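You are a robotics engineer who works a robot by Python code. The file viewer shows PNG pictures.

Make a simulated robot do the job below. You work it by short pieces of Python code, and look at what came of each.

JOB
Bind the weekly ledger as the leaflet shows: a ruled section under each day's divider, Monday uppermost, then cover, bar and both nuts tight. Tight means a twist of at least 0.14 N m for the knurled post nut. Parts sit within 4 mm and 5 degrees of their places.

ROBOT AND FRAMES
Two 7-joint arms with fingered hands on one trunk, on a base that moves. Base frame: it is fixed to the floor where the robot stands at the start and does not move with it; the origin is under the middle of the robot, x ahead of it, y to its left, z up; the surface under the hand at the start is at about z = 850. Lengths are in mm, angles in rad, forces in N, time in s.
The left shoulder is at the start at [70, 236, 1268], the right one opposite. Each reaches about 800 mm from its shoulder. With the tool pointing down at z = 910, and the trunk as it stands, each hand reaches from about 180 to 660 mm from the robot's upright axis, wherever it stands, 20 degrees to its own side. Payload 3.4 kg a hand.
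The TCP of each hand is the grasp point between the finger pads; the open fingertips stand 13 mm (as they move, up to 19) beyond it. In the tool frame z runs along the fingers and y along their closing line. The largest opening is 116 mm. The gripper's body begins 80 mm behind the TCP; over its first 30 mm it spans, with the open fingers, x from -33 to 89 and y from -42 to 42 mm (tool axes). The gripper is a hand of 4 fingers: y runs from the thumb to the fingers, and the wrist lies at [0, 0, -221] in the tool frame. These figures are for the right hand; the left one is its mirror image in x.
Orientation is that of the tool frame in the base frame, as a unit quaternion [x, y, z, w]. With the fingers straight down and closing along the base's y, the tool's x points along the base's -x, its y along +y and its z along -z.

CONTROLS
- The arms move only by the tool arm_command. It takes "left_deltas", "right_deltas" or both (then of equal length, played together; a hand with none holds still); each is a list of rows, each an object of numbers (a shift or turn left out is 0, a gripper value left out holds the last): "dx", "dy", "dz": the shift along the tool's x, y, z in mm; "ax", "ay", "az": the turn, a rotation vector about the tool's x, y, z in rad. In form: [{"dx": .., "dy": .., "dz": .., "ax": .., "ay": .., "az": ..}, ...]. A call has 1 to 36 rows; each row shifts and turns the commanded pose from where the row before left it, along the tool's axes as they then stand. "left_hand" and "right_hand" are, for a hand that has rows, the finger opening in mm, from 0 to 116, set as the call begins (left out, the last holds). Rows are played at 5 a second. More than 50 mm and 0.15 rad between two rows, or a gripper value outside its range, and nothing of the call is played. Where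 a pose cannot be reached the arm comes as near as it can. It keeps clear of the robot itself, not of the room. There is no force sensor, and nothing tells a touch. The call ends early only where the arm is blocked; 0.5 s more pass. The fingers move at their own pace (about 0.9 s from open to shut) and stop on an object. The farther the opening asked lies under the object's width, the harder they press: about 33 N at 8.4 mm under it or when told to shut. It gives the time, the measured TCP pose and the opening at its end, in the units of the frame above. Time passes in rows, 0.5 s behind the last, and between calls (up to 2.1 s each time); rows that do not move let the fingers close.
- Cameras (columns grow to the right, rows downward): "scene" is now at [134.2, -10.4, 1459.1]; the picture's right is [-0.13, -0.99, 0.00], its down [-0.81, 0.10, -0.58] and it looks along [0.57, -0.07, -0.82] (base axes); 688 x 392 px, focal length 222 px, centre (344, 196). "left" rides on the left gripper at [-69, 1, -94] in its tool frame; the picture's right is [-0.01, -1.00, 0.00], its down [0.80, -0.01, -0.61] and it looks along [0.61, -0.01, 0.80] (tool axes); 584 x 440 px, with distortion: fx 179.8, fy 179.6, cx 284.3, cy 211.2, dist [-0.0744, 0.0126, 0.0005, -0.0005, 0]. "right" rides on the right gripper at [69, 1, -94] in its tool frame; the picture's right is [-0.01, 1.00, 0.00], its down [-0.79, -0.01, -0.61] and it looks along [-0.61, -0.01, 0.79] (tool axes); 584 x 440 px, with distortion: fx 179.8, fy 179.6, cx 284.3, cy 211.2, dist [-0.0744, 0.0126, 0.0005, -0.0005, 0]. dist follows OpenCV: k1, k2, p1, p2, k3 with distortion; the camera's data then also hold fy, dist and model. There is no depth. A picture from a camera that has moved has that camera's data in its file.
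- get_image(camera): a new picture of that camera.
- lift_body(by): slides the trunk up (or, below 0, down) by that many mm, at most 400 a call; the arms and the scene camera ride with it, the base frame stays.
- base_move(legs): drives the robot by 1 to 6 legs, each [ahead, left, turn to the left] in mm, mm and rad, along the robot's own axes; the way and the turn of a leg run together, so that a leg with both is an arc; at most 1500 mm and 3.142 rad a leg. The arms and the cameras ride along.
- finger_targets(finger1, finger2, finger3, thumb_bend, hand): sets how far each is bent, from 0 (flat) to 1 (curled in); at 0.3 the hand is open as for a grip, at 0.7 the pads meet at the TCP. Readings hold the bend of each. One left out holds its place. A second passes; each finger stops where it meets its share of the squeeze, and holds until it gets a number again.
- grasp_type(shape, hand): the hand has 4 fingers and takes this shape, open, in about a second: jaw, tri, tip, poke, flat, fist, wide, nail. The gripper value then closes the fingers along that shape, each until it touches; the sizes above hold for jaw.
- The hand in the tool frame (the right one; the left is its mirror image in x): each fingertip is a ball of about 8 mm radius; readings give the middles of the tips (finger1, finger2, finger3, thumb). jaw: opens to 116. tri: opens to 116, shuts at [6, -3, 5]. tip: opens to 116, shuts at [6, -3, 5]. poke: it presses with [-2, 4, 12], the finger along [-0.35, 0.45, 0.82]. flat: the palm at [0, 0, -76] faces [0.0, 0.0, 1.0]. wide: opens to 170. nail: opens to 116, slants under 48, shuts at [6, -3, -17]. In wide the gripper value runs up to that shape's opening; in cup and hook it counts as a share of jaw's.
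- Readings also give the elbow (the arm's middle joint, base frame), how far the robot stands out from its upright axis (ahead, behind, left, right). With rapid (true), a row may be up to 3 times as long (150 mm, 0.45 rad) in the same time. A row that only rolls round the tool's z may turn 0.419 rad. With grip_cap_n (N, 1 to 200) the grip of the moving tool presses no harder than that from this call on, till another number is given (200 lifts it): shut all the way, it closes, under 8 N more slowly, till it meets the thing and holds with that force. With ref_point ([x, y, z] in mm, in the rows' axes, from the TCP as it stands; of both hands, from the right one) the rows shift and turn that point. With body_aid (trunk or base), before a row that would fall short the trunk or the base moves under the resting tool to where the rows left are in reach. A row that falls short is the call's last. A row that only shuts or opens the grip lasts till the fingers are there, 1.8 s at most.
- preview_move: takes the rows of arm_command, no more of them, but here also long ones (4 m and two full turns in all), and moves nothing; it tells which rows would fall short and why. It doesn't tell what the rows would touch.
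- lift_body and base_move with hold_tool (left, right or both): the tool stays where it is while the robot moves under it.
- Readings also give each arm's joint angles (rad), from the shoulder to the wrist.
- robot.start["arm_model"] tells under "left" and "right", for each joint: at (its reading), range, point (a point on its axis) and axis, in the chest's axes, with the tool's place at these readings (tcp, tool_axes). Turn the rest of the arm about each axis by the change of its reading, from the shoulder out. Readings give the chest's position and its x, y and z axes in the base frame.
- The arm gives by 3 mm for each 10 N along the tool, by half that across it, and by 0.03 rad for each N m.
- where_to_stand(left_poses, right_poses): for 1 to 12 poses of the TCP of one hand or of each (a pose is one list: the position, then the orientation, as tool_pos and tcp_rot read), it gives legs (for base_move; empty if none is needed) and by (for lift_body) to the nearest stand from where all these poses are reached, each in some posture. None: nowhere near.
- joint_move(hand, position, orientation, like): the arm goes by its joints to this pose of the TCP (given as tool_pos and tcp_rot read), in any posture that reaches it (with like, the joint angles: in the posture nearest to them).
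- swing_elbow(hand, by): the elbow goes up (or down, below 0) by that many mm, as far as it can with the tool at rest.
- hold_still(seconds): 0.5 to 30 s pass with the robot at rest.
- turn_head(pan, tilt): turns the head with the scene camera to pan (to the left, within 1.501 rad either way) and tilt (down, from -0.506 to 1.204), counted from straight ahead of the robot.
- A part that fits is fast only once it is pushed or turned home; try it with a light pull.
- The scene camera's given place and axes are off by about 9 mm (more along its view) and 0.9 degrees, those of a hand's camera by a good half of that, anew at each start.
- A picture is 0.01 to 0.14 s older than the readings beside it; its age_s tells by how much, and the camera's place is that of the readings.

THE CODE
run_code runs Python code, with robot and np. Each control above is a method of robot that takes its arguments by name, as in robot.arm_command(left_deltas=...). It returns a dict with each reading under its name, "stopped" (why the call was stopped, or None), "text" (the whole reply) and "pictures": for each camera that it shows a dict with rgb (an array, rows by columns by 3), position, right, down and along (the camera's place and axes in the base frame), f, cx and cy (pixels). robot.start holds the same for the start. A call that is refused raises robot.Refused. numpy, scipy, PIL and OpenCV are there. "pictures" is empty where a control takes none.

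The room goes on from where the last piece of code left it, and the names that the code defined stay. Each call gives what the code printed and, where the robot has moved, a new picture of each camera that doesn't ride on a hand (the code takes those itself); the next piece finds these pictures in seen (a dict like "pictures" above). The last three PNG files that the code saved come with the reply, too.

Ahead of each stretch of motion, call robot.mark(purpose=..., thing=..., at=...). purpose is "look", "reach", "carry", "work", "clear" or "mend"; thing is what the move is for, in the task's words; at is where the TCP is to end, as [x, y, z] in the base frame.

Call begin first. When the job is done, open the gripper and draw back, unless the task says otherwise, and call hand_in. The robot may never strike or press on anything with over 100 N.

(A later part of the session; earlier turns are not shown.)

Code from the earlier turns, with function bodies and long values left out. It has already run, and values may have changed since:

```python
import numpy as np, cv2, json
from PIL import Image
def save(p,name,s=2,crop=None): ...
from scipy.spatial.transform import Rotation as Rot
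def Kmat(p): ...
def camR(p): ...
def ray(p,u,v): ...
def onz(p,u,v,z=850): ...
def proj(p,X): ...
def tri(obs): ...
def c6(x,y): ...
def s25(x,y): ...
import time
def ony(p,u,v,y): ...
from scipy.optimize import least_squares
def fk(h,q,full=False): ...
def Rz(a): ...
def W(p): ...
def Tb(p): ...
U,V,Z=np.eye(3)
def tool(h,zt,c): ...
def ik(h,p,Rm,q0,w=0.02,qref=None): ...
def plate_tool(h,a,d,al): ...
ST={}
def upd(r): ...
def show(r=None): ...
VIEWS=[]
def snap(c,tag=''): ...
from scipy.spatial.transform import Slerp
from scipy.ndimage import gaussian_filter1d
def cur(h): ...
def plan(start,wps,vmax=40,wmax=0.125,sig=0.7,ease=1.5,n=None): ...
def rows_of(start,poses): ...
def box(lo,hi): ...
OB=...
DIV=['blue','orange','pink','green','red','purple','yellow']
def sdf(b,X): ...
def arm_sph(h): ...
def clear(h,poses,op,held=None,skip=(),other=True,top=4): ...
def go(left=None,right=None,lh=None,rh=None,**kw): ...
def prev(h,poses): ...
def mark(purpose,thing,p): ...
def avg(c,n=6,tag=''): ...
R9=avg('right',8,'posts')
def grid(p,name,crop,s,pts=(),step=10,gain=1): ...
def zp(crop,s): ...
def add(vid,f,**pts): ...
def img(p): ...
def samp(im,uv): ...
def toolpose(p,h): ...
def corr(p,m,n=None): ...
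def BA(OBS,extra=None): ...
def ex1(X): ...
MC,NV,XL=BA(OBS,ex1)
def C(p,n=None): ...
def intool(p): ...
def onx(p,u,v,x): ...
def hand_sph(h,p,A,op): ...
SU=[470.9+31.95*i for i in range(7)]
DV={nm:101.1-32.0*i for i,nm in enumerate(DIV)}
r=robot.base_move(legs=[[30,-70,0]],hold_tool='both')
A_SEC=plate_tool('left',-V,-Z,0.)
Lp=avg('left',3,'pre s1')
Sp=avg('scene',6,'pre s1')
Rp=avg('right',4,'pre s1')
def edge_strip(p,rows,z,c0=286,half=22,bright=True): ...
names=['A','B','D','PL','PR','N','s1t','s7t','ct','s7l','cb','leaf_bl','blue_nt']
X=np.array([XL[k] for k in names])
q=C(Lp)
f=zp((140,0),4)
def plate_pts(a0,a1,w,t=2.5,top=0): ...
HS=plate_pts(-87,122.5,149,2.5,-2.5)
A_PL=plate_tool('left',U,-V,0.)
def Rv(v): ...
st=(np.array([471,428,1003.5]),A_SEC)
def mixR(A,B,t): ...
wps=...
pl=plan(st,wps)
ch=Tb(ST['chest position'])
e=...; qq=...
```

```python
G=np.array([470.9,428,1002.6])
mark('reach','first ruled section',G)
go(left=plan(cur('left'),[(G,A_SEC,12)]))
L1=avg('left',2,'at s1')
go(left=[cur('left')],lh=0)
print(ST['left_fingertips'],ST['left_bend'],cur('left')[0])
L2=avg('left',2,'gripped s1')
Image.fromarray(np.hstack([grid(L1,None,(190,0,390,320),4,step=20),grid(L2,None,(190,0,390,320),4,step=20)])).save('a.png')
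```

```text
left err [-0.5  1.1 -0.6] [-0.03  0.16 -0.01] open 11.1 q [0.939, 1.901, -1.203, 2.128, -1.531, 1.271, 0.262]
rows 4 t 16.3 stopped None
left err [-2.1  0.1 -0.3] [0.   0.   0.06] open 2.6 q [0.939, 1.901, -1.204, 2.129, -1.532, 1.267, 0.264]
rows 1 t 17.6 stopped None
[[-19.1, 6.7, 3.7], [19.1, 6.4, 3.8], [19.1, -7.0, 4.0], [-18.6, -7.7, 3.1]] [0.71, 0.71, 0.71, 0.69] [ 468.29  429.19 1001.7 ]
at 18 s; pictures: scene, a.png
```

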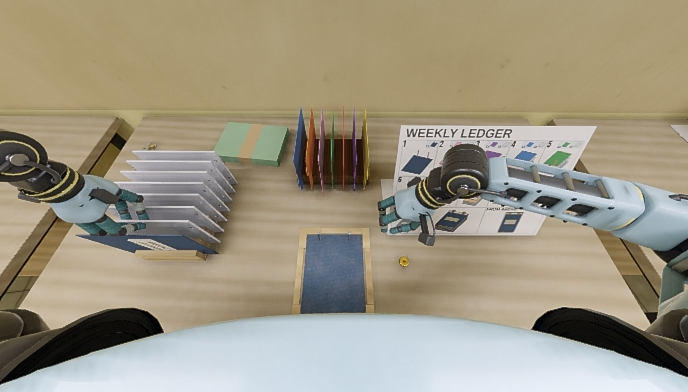

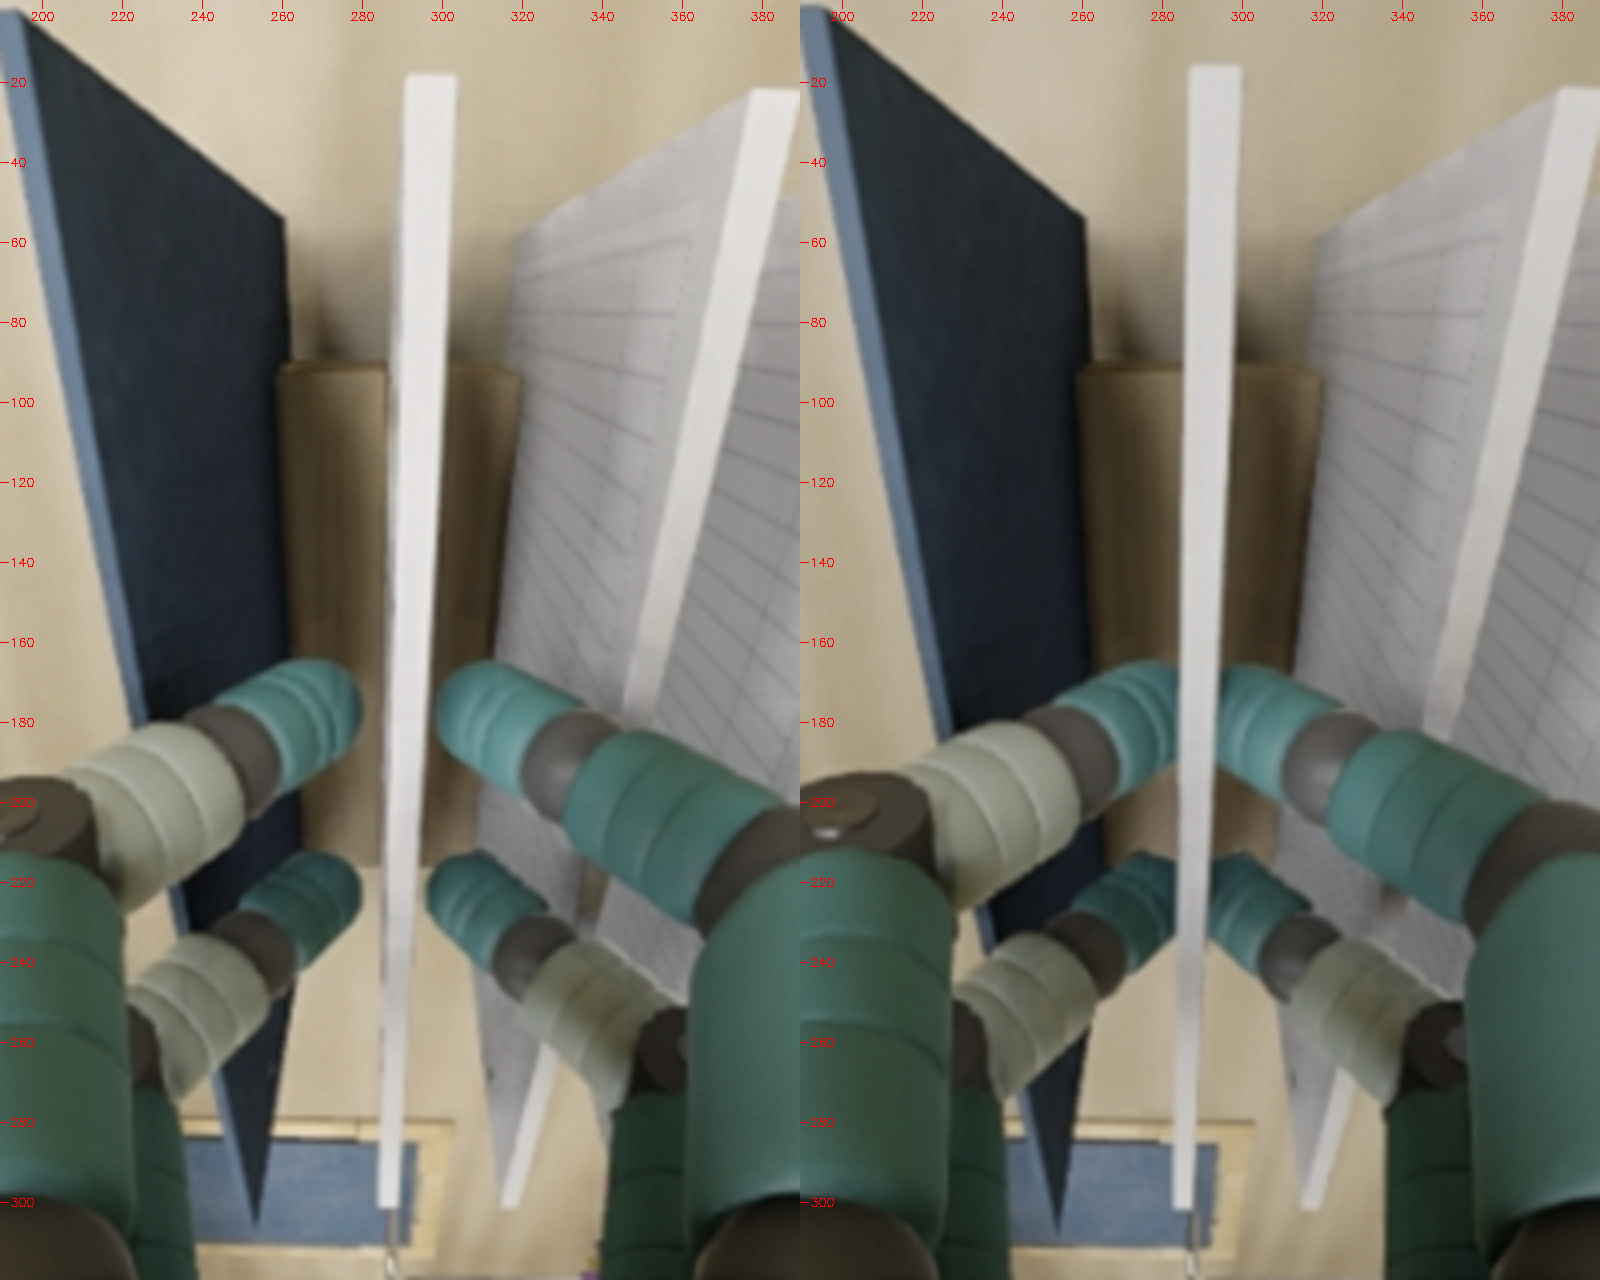

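```python
from scipy.interpolate import BSpline
CMD={'left':(np.array([470.0,428.7,1002.2]),A_SEC),'right':cur('right')}
def go(left=None,right=None,lh=None,rh=None,**kw):
    a={}
    n=max(len(left or []),len(right or []))
    for h,ps,g in(('left',left,lh),('right',right,rh)):
        if ps:
            a[h+'_deltas']=rows_of(CMD[h],list(ps)+[ps[-1]]*(n-len(ps)))
            if g is not None: a[h+'_hand']=g
    r=robot.arm_command(**a,**kw); upd(r)
    for h,ps in(('left',left),('right',right)):
        if ps:
            p,A=cur(h); e=p-ps[-1][0]; er=np.degrees(Rot.from_matrix(A@ps[-1][1].T).as_rotvec())
            print(h,'err',e.round(1),er.round(2),'open',ST[h+'_opening'],'q',ST[h+'_joint angles'],'elb',Tb(ST[h+'_elbow']).round())
            CMD[h]=(np.array(ps[-1][0],float),ps[-1][1]) if (np.linalg.norm(e)<6 and np.linalg.norm(er)<2 and not r['stopped']) else (p,A)
    print('rows',n,'t',r['time_s'],'stopped',r['stopped'],'chest z',ST['chest position'][2])
    if r['stopped']: print(r['text'])
    return r
def prev(h,poses,start=None):
    r=robot.preview_move(**{h+'_deltas':rows_of(start or CMD[h],poses)}); return r['text'].split('\n'+h+' fingertips')[0]
def shoulder(h): return Tb(ST['chest position'])+np.array([65.7,236 if h=='left' else -236,0])
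def optpath(h,p0,p1,op,held=None,skip=(),via=None,margin=24,K=5,N=30,dmin=262,dmax=555,zmaxw=None):
    k=3;nc=K+2;kn=np.r_[[0]*k,np.linspace(0,1,nc-k+1),[1]*k];t=np.linspace(0,1,N)
    B=BSpline.design_matrix(np.clip(t,0,1-1e-9),kn,k).toarray(); gre=np.array([kn[i+1:i+k+1].mean() for i in range(nc)])
    rv=Rot.from_matrix(p1[1]@p0[1].T).as_rotvec()
    e0=np.r_[p0[0],0,0,0];e1=np.r_[p1[0],rv*300]
    Cp=e0+gre[:,None]*(e1-e0)
    if via is not None:
        vs=np.array([e0]+[np.r_[v[0],Rot.from_matrix(v[1]@p0[1].T).as_rotvec()*300] for v in via]+[e1])
        Cp=np.stack([np.interp(gre,np.linspace(0,1,len(vs)),vs[:,j]) for j in range(6)],1)
    X0,r0=hand_sph(h,np.zeros(3),np.eye(3),op); keep=np.r_[np.arange(8),[8+10*i+j for i in range(4) for j in(0,4,8)]];X0,r0=X0[keep],r0[keep]
    if held is not None: X0=np.r_[X0,held];r0=np.r_[r0,np.zeros(len(held))]
    OX,Or=arm_sph('right' if h=='left' else 'left'); kk=np.r_[keep,np.arange(48,len(OX))];OX,Or=OX[kk],Or[kk]; sh=shoulder(h)
    obs=[b for n_,b in OB.items() if n_ not in skip]
    def ev(x):
        Y=B@np.r_[[e0],x.reshape(K,6),[e1]]; return Y,Rot.from_rotvec(Y[:,3:]/300).as_matrix()@p0[1]
    def dists(Y,As):
        Xw=(np.einsum('nij,mj->nmi',As,X0)+Y[:,None,:3]);Xf=Xw.reshape(-1,3)
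        D=[(sdf(b,Xf).reshape(len(Y),-1)-r0).min(1) for b in obs]
        d2=np.sqrt(np.maximum((Xf**2).sum(1)[:,None]-2*Xf@OX.T+(OX**2).sum(1),0))-Or
        D.append((d2.min(1).reshape(len(Y),-1)-r0).min(1)-10)
        return np.array(D).T
    Y,As=ev(Cp[1:-1].ravel()); D=dists(Y,As)
    mg=np.minimum(margin,np.minimum(D[0][None]+t[:,None]*150,D[-1][None]+(1-t[:,None])*150))
    def f(x):
        Y,As=ev(x);D=dists(Y,As);w=Y[:,:3]-221*As[:,:,2];ds=np.linalg.norm(w-sh,axis=1)
        return np.r_[(np.diff(Y,axis=0)/10).ravel(),(np.diff(w,axis=0)/25).ravel(),(np.diff(Y,2,axis=0)/4).ravel(),np.maximum(mg-D,0).ravel()/1.2,np.maximum(dmin-ds,0)/3,np.maximum(ds-dmax,0)/3,np.maximum(w[:,2]-(zmaxw or 1310),0)/6]
    s=least_squares(f,Cp[1:-1].ravel(),max_nfev=30,diff_step=None,x_scale=30)
    Y,As=ev(s.x); return [(y[:3],A) for y,A in zip(Y,As)][1:]
def outline(a0,a1,w,top):
    return np.array([(x,0,z) for x in np.linspace(a0,a1,9) for z in np.linspace(top,top+w,7)],float)
def simik(h,poses,q=None,every=3):
    ch=Tb(ST['chest position']); qq=np.array(ST[h+'_joint angles'] if q is None else q)
    for i,(p,A) in enumerate(poses):
        qq,e,er=ik(h,p-ch,A,qq)
        if i%every==0 or i==len(poses)-1:
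            pts=fk(h,qq,True)[2]+ch; print(i,p.round(),A[:,2].round(2),qq,round(e,1),round(er,2),pts[3].round(),pts[5].round())
t0=time.time()
up=(np.array([470.7,428.7,1060.]),A_SEC); hov=(np.array([369,70,945.]),A_PL)
mid=optpath('left',up,hov,5,outline(-87,123,149,-3),skip=('s1',),via=[((471,240,1085),A_SEC),((420,130,1070),mixR(A_SEC,A_PL,.5))])
pl=plan(CMD['left'],[up+(18,)]+mid); print(time.time()-t0,len(pl),clear('left',pl[3:],5,HS,skip=('s1',),top=7))
simik('left',pl,every=2); print(prev('left',pl))
```

```text
12.156966924667358 23 [(('held', 'srack'), (12.1, 0)), (('held', 'cover'), (19.1, 4)), (('held', 's2'), (20.4, 3)), (('hand', 'cover'), (21.3, 16)), (('held', 'postL'), (25.1, 19)), (('held', 'postR'), (25.1, 19)), (('hand', 'srack'), (35.3, 19))]
0 [ 470.  429. 1008.] [ 0. -0. -1.] [ 0.94  1.88 -1.19  2.11 -1.53  1.29  0.26] 0.0 0.0 [ 181.  477. 1312.] [ 470.  429. 1229.]
2 [ 470.  428. 1042.] [-0. -0. -1.] [ 0.98  1.91 -1.12  2.12 -1.47  1.39  0.25] 0.0 0.0 [ 174.  475. 1316.] [ 471.  428. 1263.]
4 [ 472.  392. 1073.] [-0.02 -0.09 -1.  ] [ 1.03  1.88 -1.04  2.14 -1.34  1.49  0.33] 0.0 0.0 [ 179.  476. 1312.] [ 476.  413. 1293.]
6 [ 483.  319. 1088.] [-0.05 -0.29 -0.96] [ 1.05  1.76 -1.    2.15 -1.17  1.5   0.53] 0.0 0.0 [ 206.  481. 1296.] [ 495.  383. 1299.]
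8 [ 492.  257. 1084.] [-0.09 -0.47 -0.88] [ 1.03  1.65 -1.03  2.14 -1.05  1.41  0.71] 0.0 0.0 [ 231.  483. 1281.] [ 511.  362. 1278.]
10 [ 483.  215. 1070.] [-0.12 -0.61 -0.78] [ 0.98  1.63 -1.09  2.16 -0.94  1.27  0.83] 0.0 0.0 [ 237.  483. 1275.] [ 510.  351. 1243.]
12 [ 459.  184. 1053.] [-0.14 -0.73 -0.67] [ 0.91  1.67 -1.18  2.22 -0.81  1.11  0.87] 0.0 0.0 [ 228.  483. 1278.] [ 489.  346. 1201.]
14 [ 423.  158. 1036.] [-0.13 -0.83 -0.54] [ 0.83  1.73 -1.31  2.3  -0.67  0.96  0.82] 0.0 0.0 [ 215.  482. 1286.] [ 452.  341. 1157.]
16 [ 388.  133. 1017.] [-0.1  -0.91 -0.41] [ 0.75  1.74 -1.47  2.34 -0.51  0.83  0.7 ] 0.0 0.0 [ 212.  482. 1284.] [ 411.  334. 1108.]
18 [366. 109. 995.] [-0.07 -0.96 -0.26] [ 0.67  1.64 -1.61  2.29 -0.3   0.77  0.54] 0.0 0.0 [ 227.  483. 1261.] [ 380.  322. 1052.]
20 [362.  85. 966.] [-0.03 -0.99 -0.1 ] [ 0.57  1.44 -1.67  2.13 -0.08  0.81  0.42] 0.0 0.0 [ 254.  476. 1214.] [368. 305. 988.]
22 [369.  70. 945.] [-0. -1. -0.] [ 0.51  1.29 -1.67  1.98  0.04  0.88  0.4 ] 0.0 0.0 [ 271.  463. 1177.] [369. 291. 945.]
every row is in reach
at 18 s; pictures: scene
```

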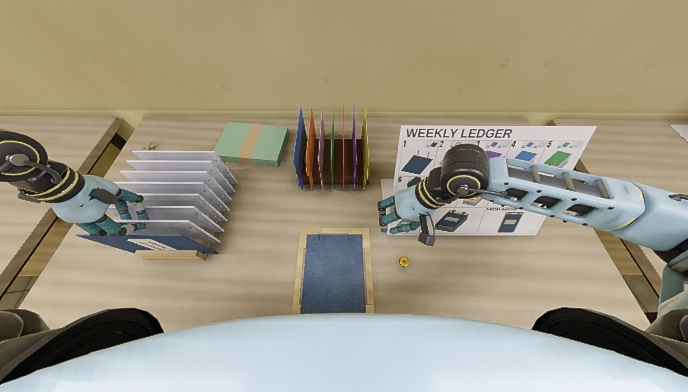

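```python
mark('carry','first ruled section',hov[0])
k=int(np.argmin([np.linalg.norm(m[0]-[415,152,1032]) for m in mid]))
go(left=plan(CMD['left'],[up+(18,)]+mid[:k+1]))
L3=avg('left',2,'mid s1'); Sp=snap('scene','mid s1'); Rq=snap('right','mid s1')
print(ST['left_fingertips'])
Image.fromarray(np.hstack([grid(L2,None,(190,0,390,320),4,step=20),grid(L3,None,(190,0,390,320),4,step=20)])).save('a.png')
p,A=cur('left'); cs=np.array([[-87,0,-3],[123,0,-3],[123,0,146],[-87,0,146]])@A.T+p
grid(Sp,'b.png',(60,100,420,320),5,[proj(C(Sp),cs)],step=20)
grid(Rq,'c.png',(150,0,584,300),3,[proj(C(Rq),cs)],step=20)
```

```text
left err [-1.2  0.3  1.9] [ 0.35 -0.18 -0.05] open 3.4 q [0.789, 1.77, -1.335, 2.344, -0.621, 0.904, 0.782] elb [ 211.  480. 1294.]
rows 16 t 21.2 stopped None chest z 1269.2
[[-19.1, 6.7, 3.7], [19.1, 6.4, 3.8], [19.1, -7.0, 4.0], [-18.6, -7.7, 3.1]]
at 21 s; pictures: scene, a.png, b.png, c.png
```

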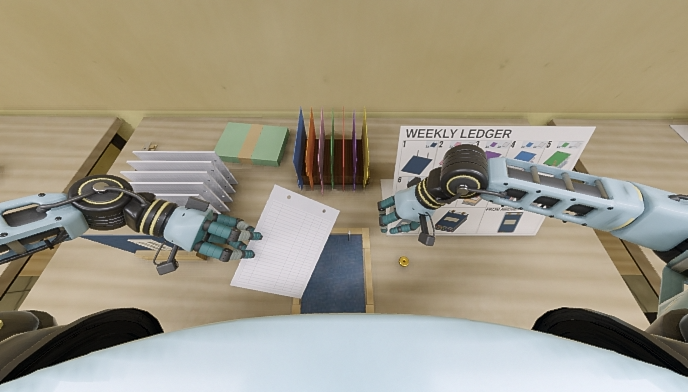

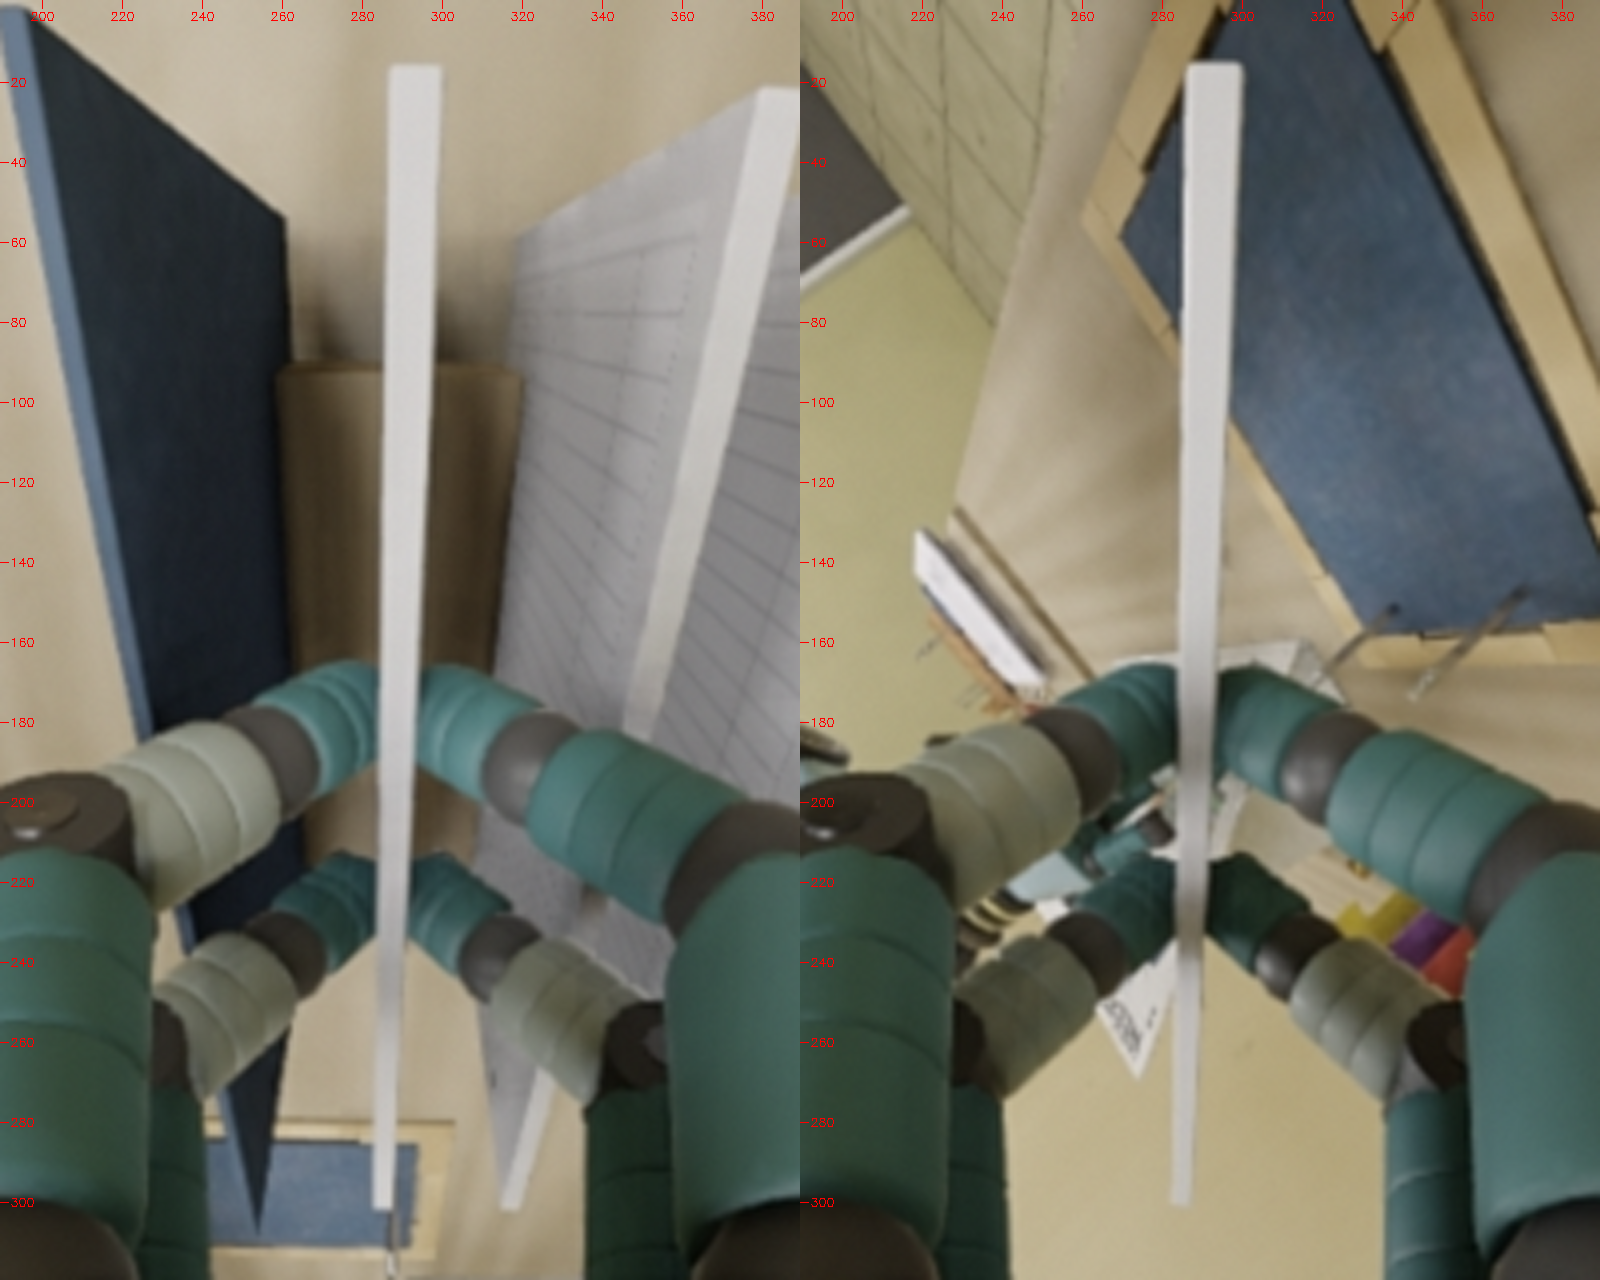

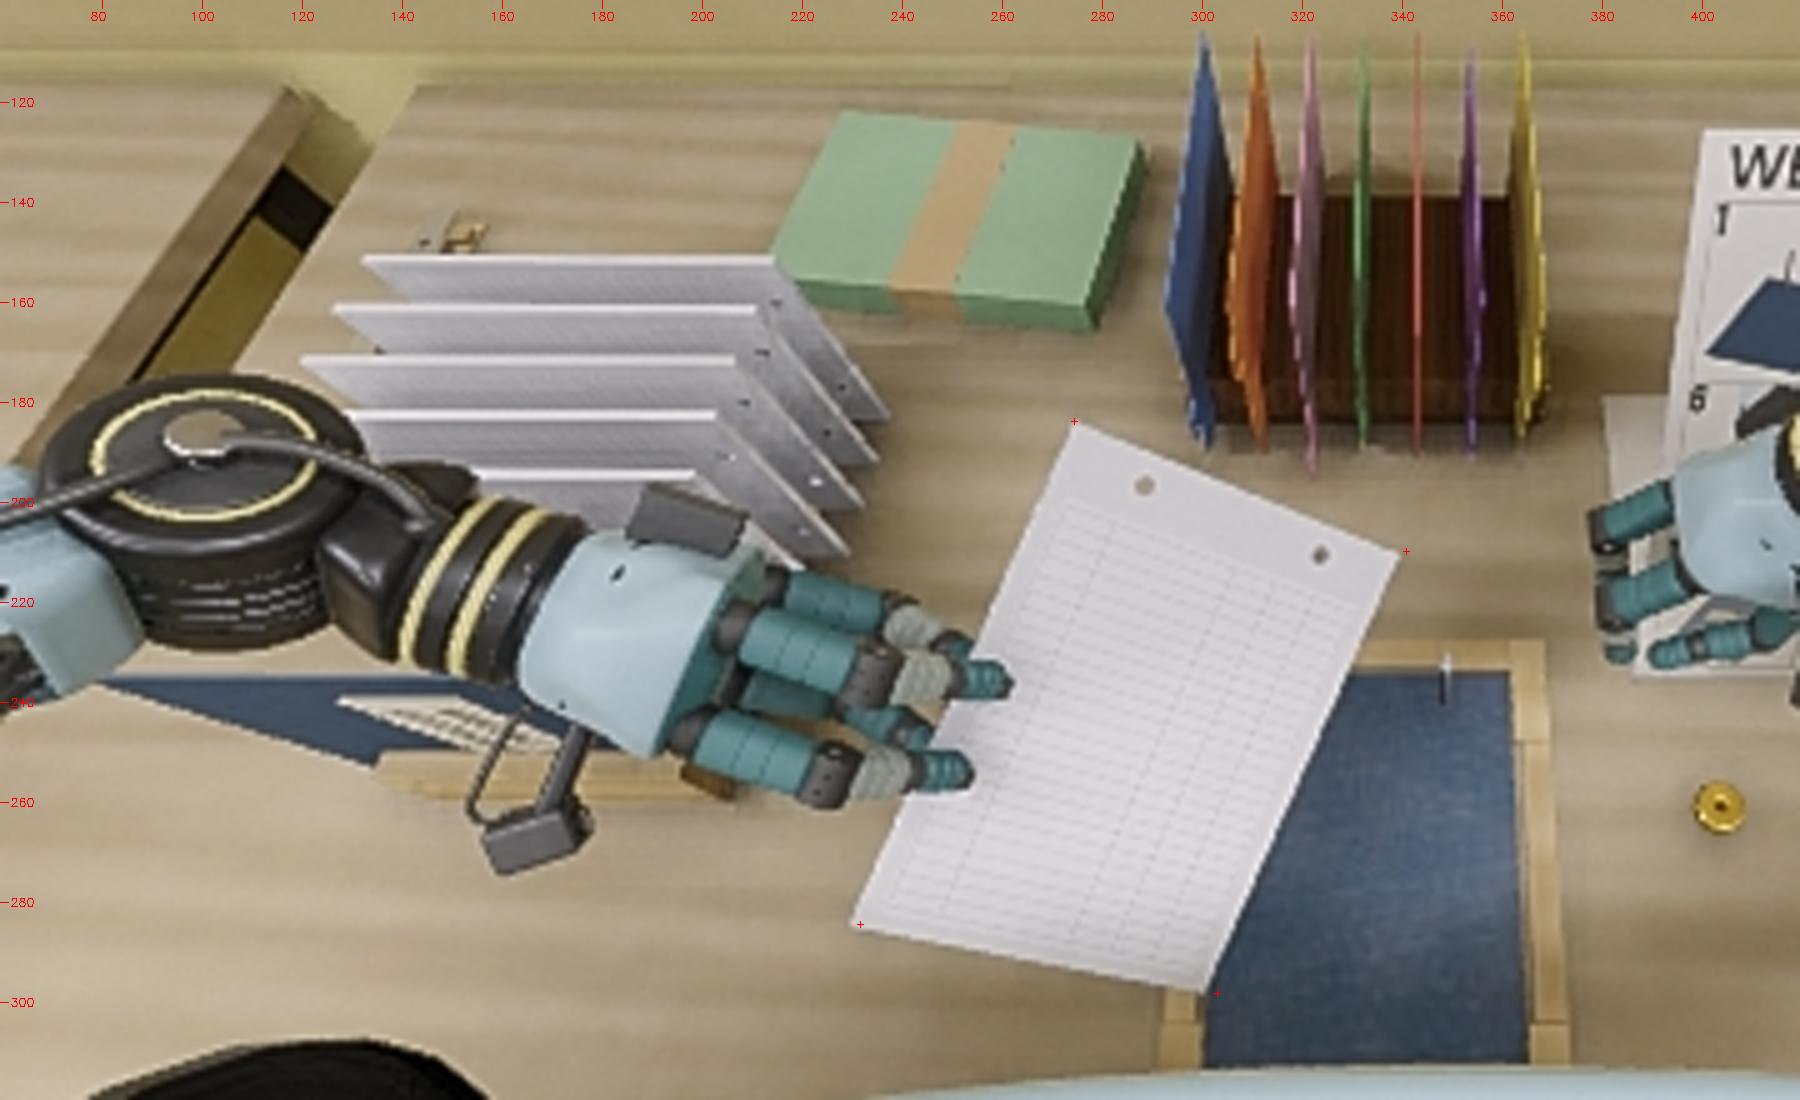

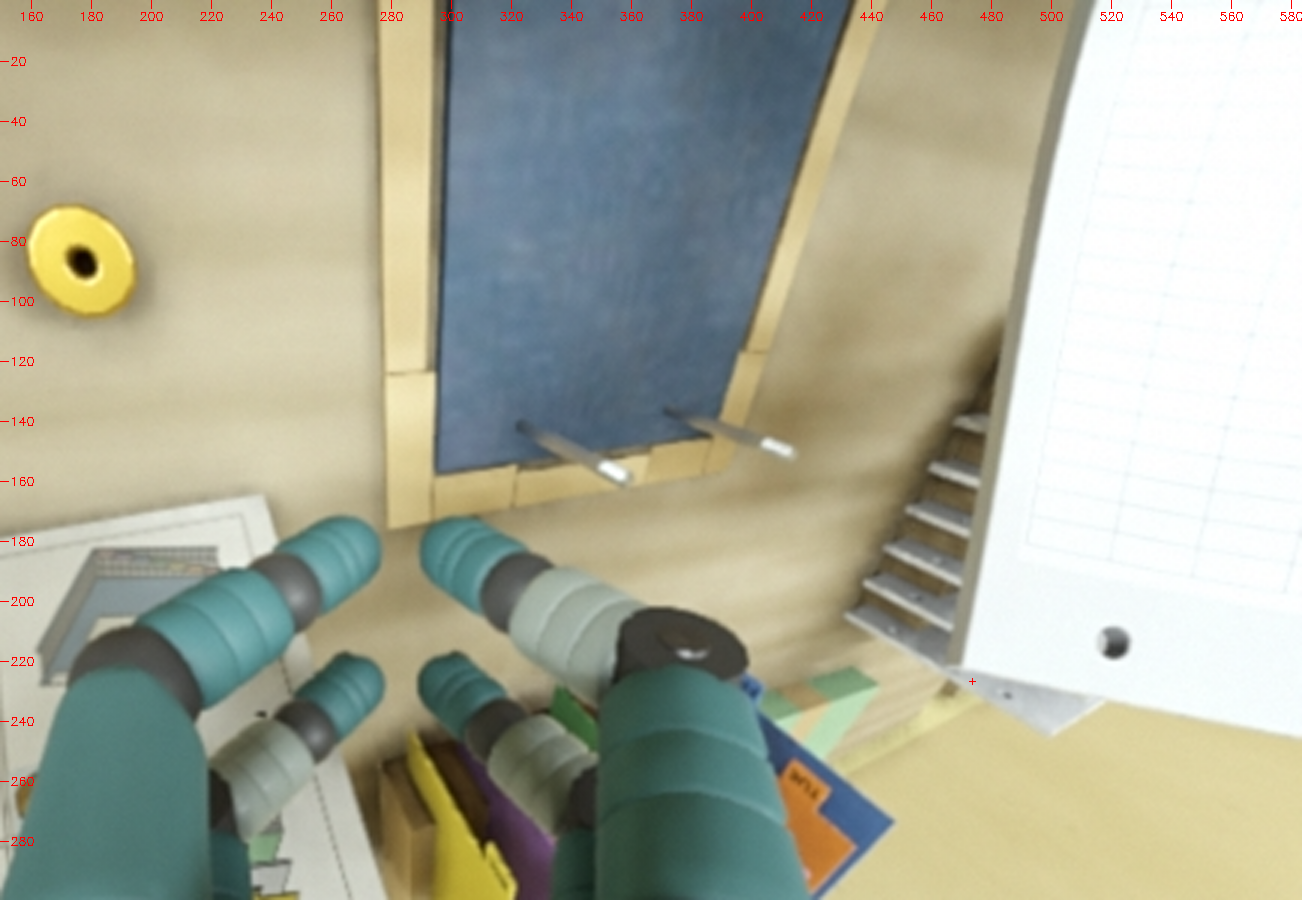

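```python
hov=(np.array([369,70,938.]),A_PL)
pl=plan(CMD['left'],mid[k+1:-2]+[hov]); print(clear('left',pl,5,HS,skip=('s1',)))
go(left=pl)
Lh=avg('left',3,'hov s1'); Sh=avg('scene',6,'hov s1'); Rh=avg('right',4,'hov s1')
grid(Lh,'a.png',(190,0,450,320),4,[proj(C(Lh),[XL['PL'],XL['PR'],XL['A'],XL['B']])],step=20)
grid(Sh,'b.png',(260,200,400,320),10,[proj(C(Sh),[XL['PL'],XL['PR']])])
grid(Rh,'c.png',(260,0,520,200),6,[proj(C(Rh),[XL['PL'],XL['PR']])],step=20)
```

```text
[(('held', 'postL'), (18.1, 8)), (('held', 'postR'), (18.2, 8)), (('hand', 'cover'), (21.7, 5)), (('hand', 'srack'), (31.5, 8))]
left err [-0.9  0.3 -2.6] [ 0.09 -0.06 -0.42] open 3.4 q [0.565, 1.274, -1.749, 1.963, 0.061, 0.887, 0.353] elb [ 281.  459. 1177.]
rows 9 t 23.8 stopped None chest z 1268.7
at 24 s; pictures: scene, a.png, b.png, c.png
```

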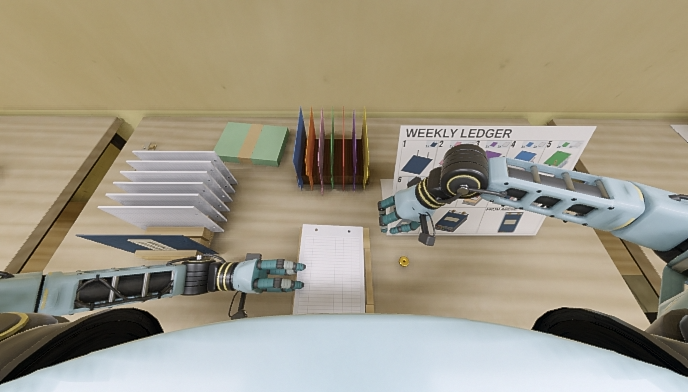

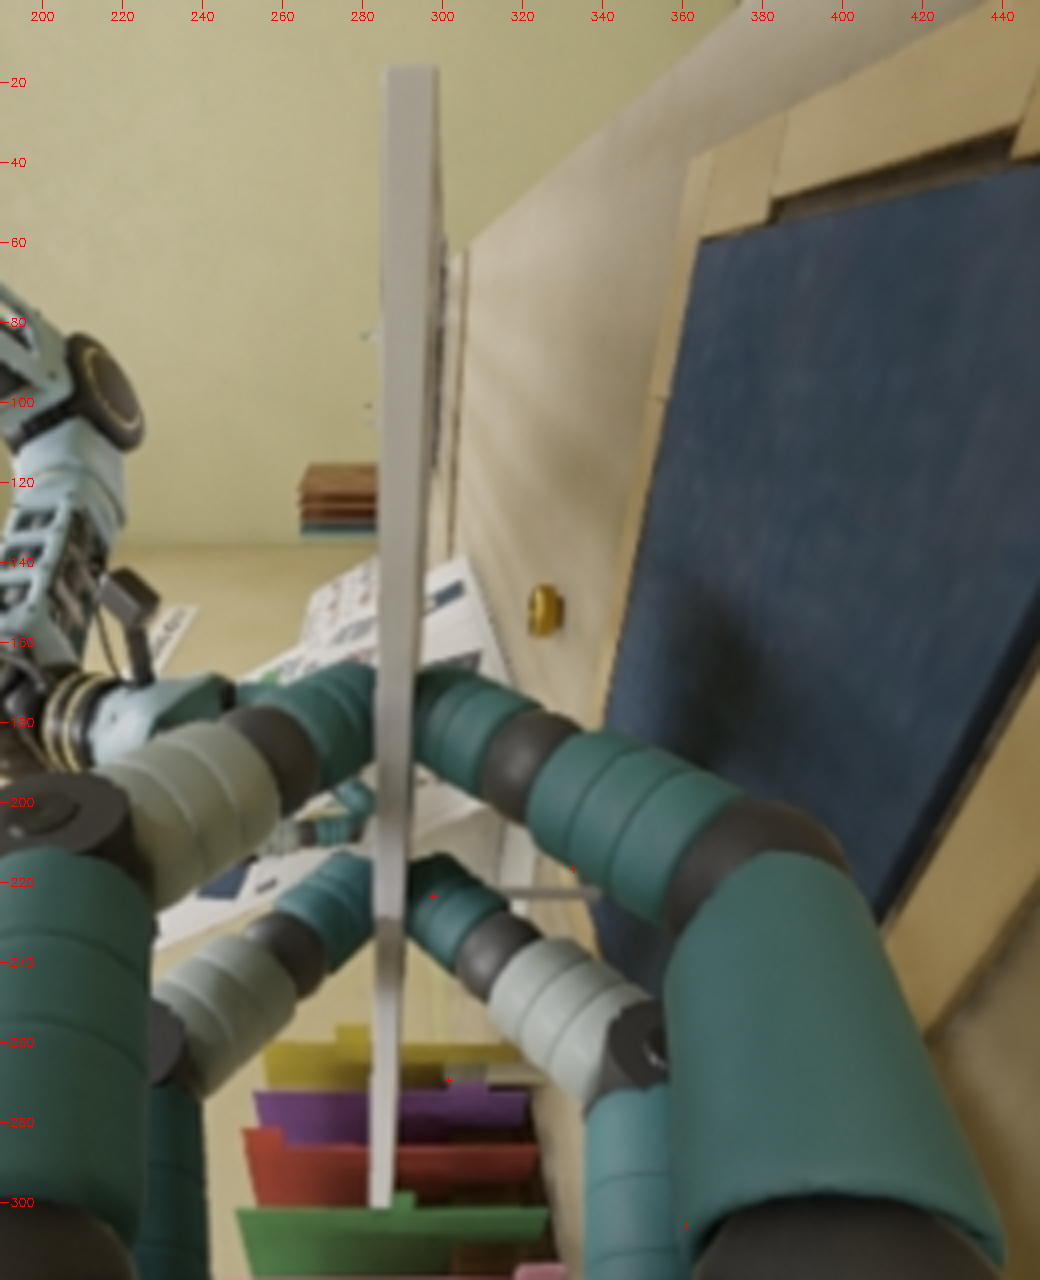

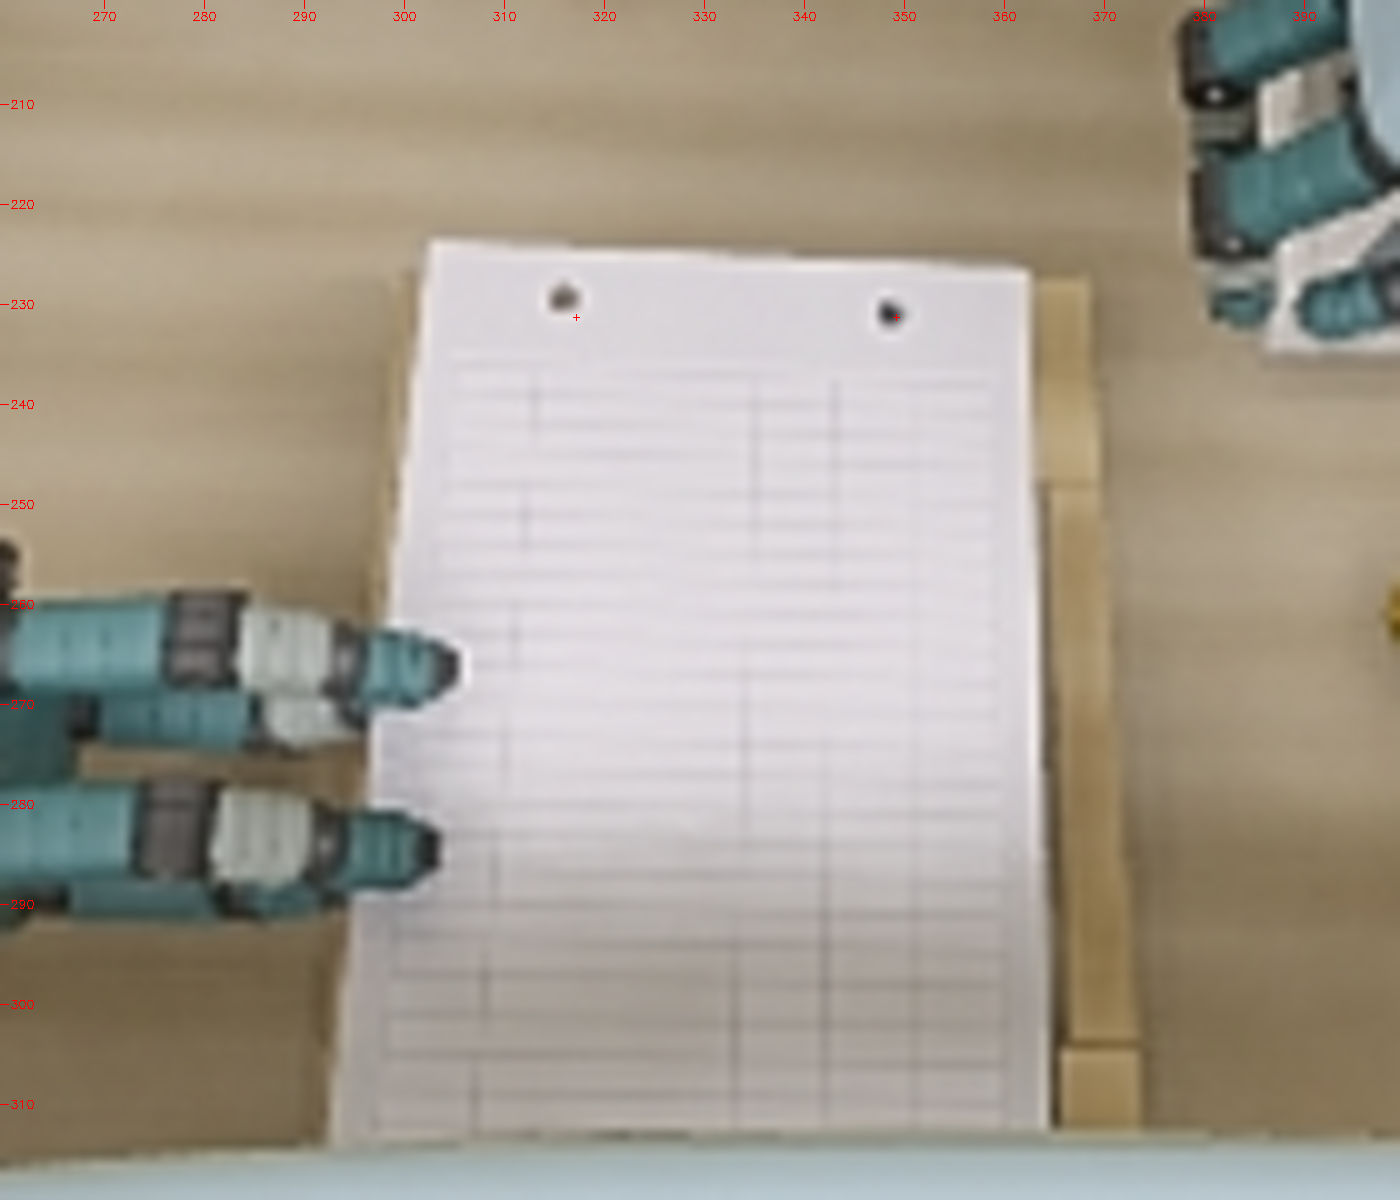

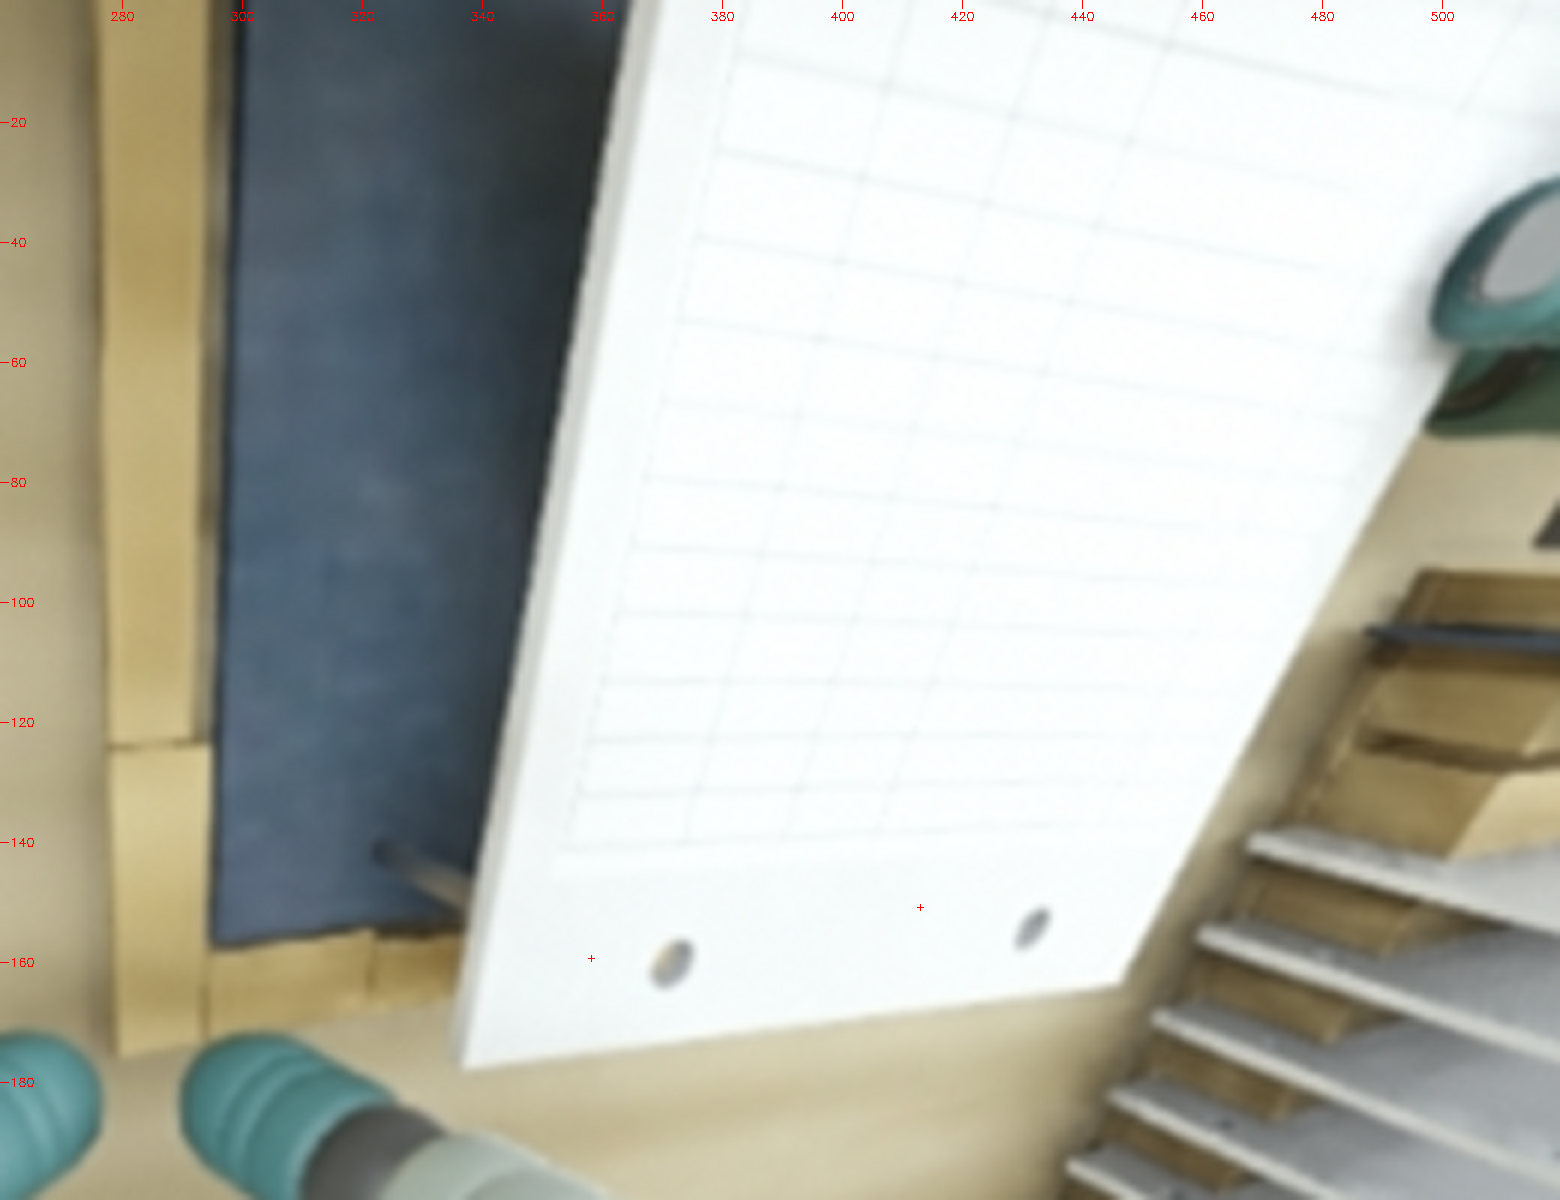

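```python
S12,R13=VIEWS[12],VIEWS[13]
def edgepts(p,q,segs,rng=2.5,step=3.,sig=0.6):
    """segs: (X0,X1) in 3D; returns (seg index, t, measured px, normal, strength)"""
    out=[];im=img(p);rr=np.arange(-rng-1.5,rng+1.51,.1)
    for i,(a,b) in enumerate(segs):
        n=max(2,int(np.linalg.norm(np.diff(proj(q,[a,b]),axis=0))/step)); ts=(np.arange(n)+.5)/n
        X=a+ts[:,None]*(b-a);uv=proj(q,X);tg=proj(q,X+(b-a)*1e-3)-uv;tg/=np.linalg.norm(tg,axis=1)[:,None];nr=np.c_[-tg[:,1],tg[:,0]]
        for t,c,g,m in zip(ts,uv,tg,nr):
            if not(4<c[0]<im.shape[1]-5 and 4<c[1]<im.shape[0]-5): continue
            pr_=np.mean([samp(im,c+k*g+rr[:,None]*m) for k in(-1,0,1)],0)
            d=np.linalg.norm(gaussian_filter1d(pr_,sig*10,axis=0,order=1),axis=1)*10
            j=15+d[15:-15].argmax()
            if j in(15,len(d)-16): continue
            out.append((i,t,c+rr[j]*m,m,d[j]))
    return out
def refine_view(p,segs,pts,n0=np.zeros(6)):
    n=n0.copy()
    for it in range(3):
        E=edgepts(p,C(p,n),segs,rng=1.5)
        X=np.array([segs[e[0]][0]+e[1]*(segs[e[0]][1]-segs[e[0]][0]) for e in E]);uv=np.array([e[2] for e in E]);nr=np.array([e[3] for e in E])
        def f(n):
            q=C(p,n);r=[((proj(q,X)-uv)*nr).sum(1)/0.6,n/np.array([1,1,1,2,2,2])]
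            if pts: r.append(((proj(q,[a for a,b in pts])-np.array([b for a,b in pts]))/0.3).ravel())
            return np.concatenate(r)
        s=least_squares(f,n,loss='soft_l1');n=s.x
    res=((proj(C(p,n),X)-uv)*nr).sum(1); print(n.round(1),[res[[e[0]==i for e in E]].mean().round(2) for i in range(len(segs))])
    return n
print(XL['A'],XL['B'],XL['D'])
fS=zp((295,222),16)
a=grid(S12,None,(295,222,375,255),16,[proj(C(S12),[XL[k] for k in('PL','PR','PLb','PRb','A','B','F1','F2')])],step=5)
b=grid(R13,None,(340,138,420,168),16,[proj(C(R13,NV[9]),[XL[k] for k in('PL','PR')]),proj(C(R9),[XL[k] for k in('PL','PR')])],step=5)
c=grid(S12,None,(295,222,375,255),16,step=5)
Image.fromarray(np.vstack([a,c,b])).save('a.png')
```

```text
[493.23  74.33 854.12] [493.66 -78.61 854.03] [277.67  75.34 854.05]
at 24 s; pictures: a.png
```

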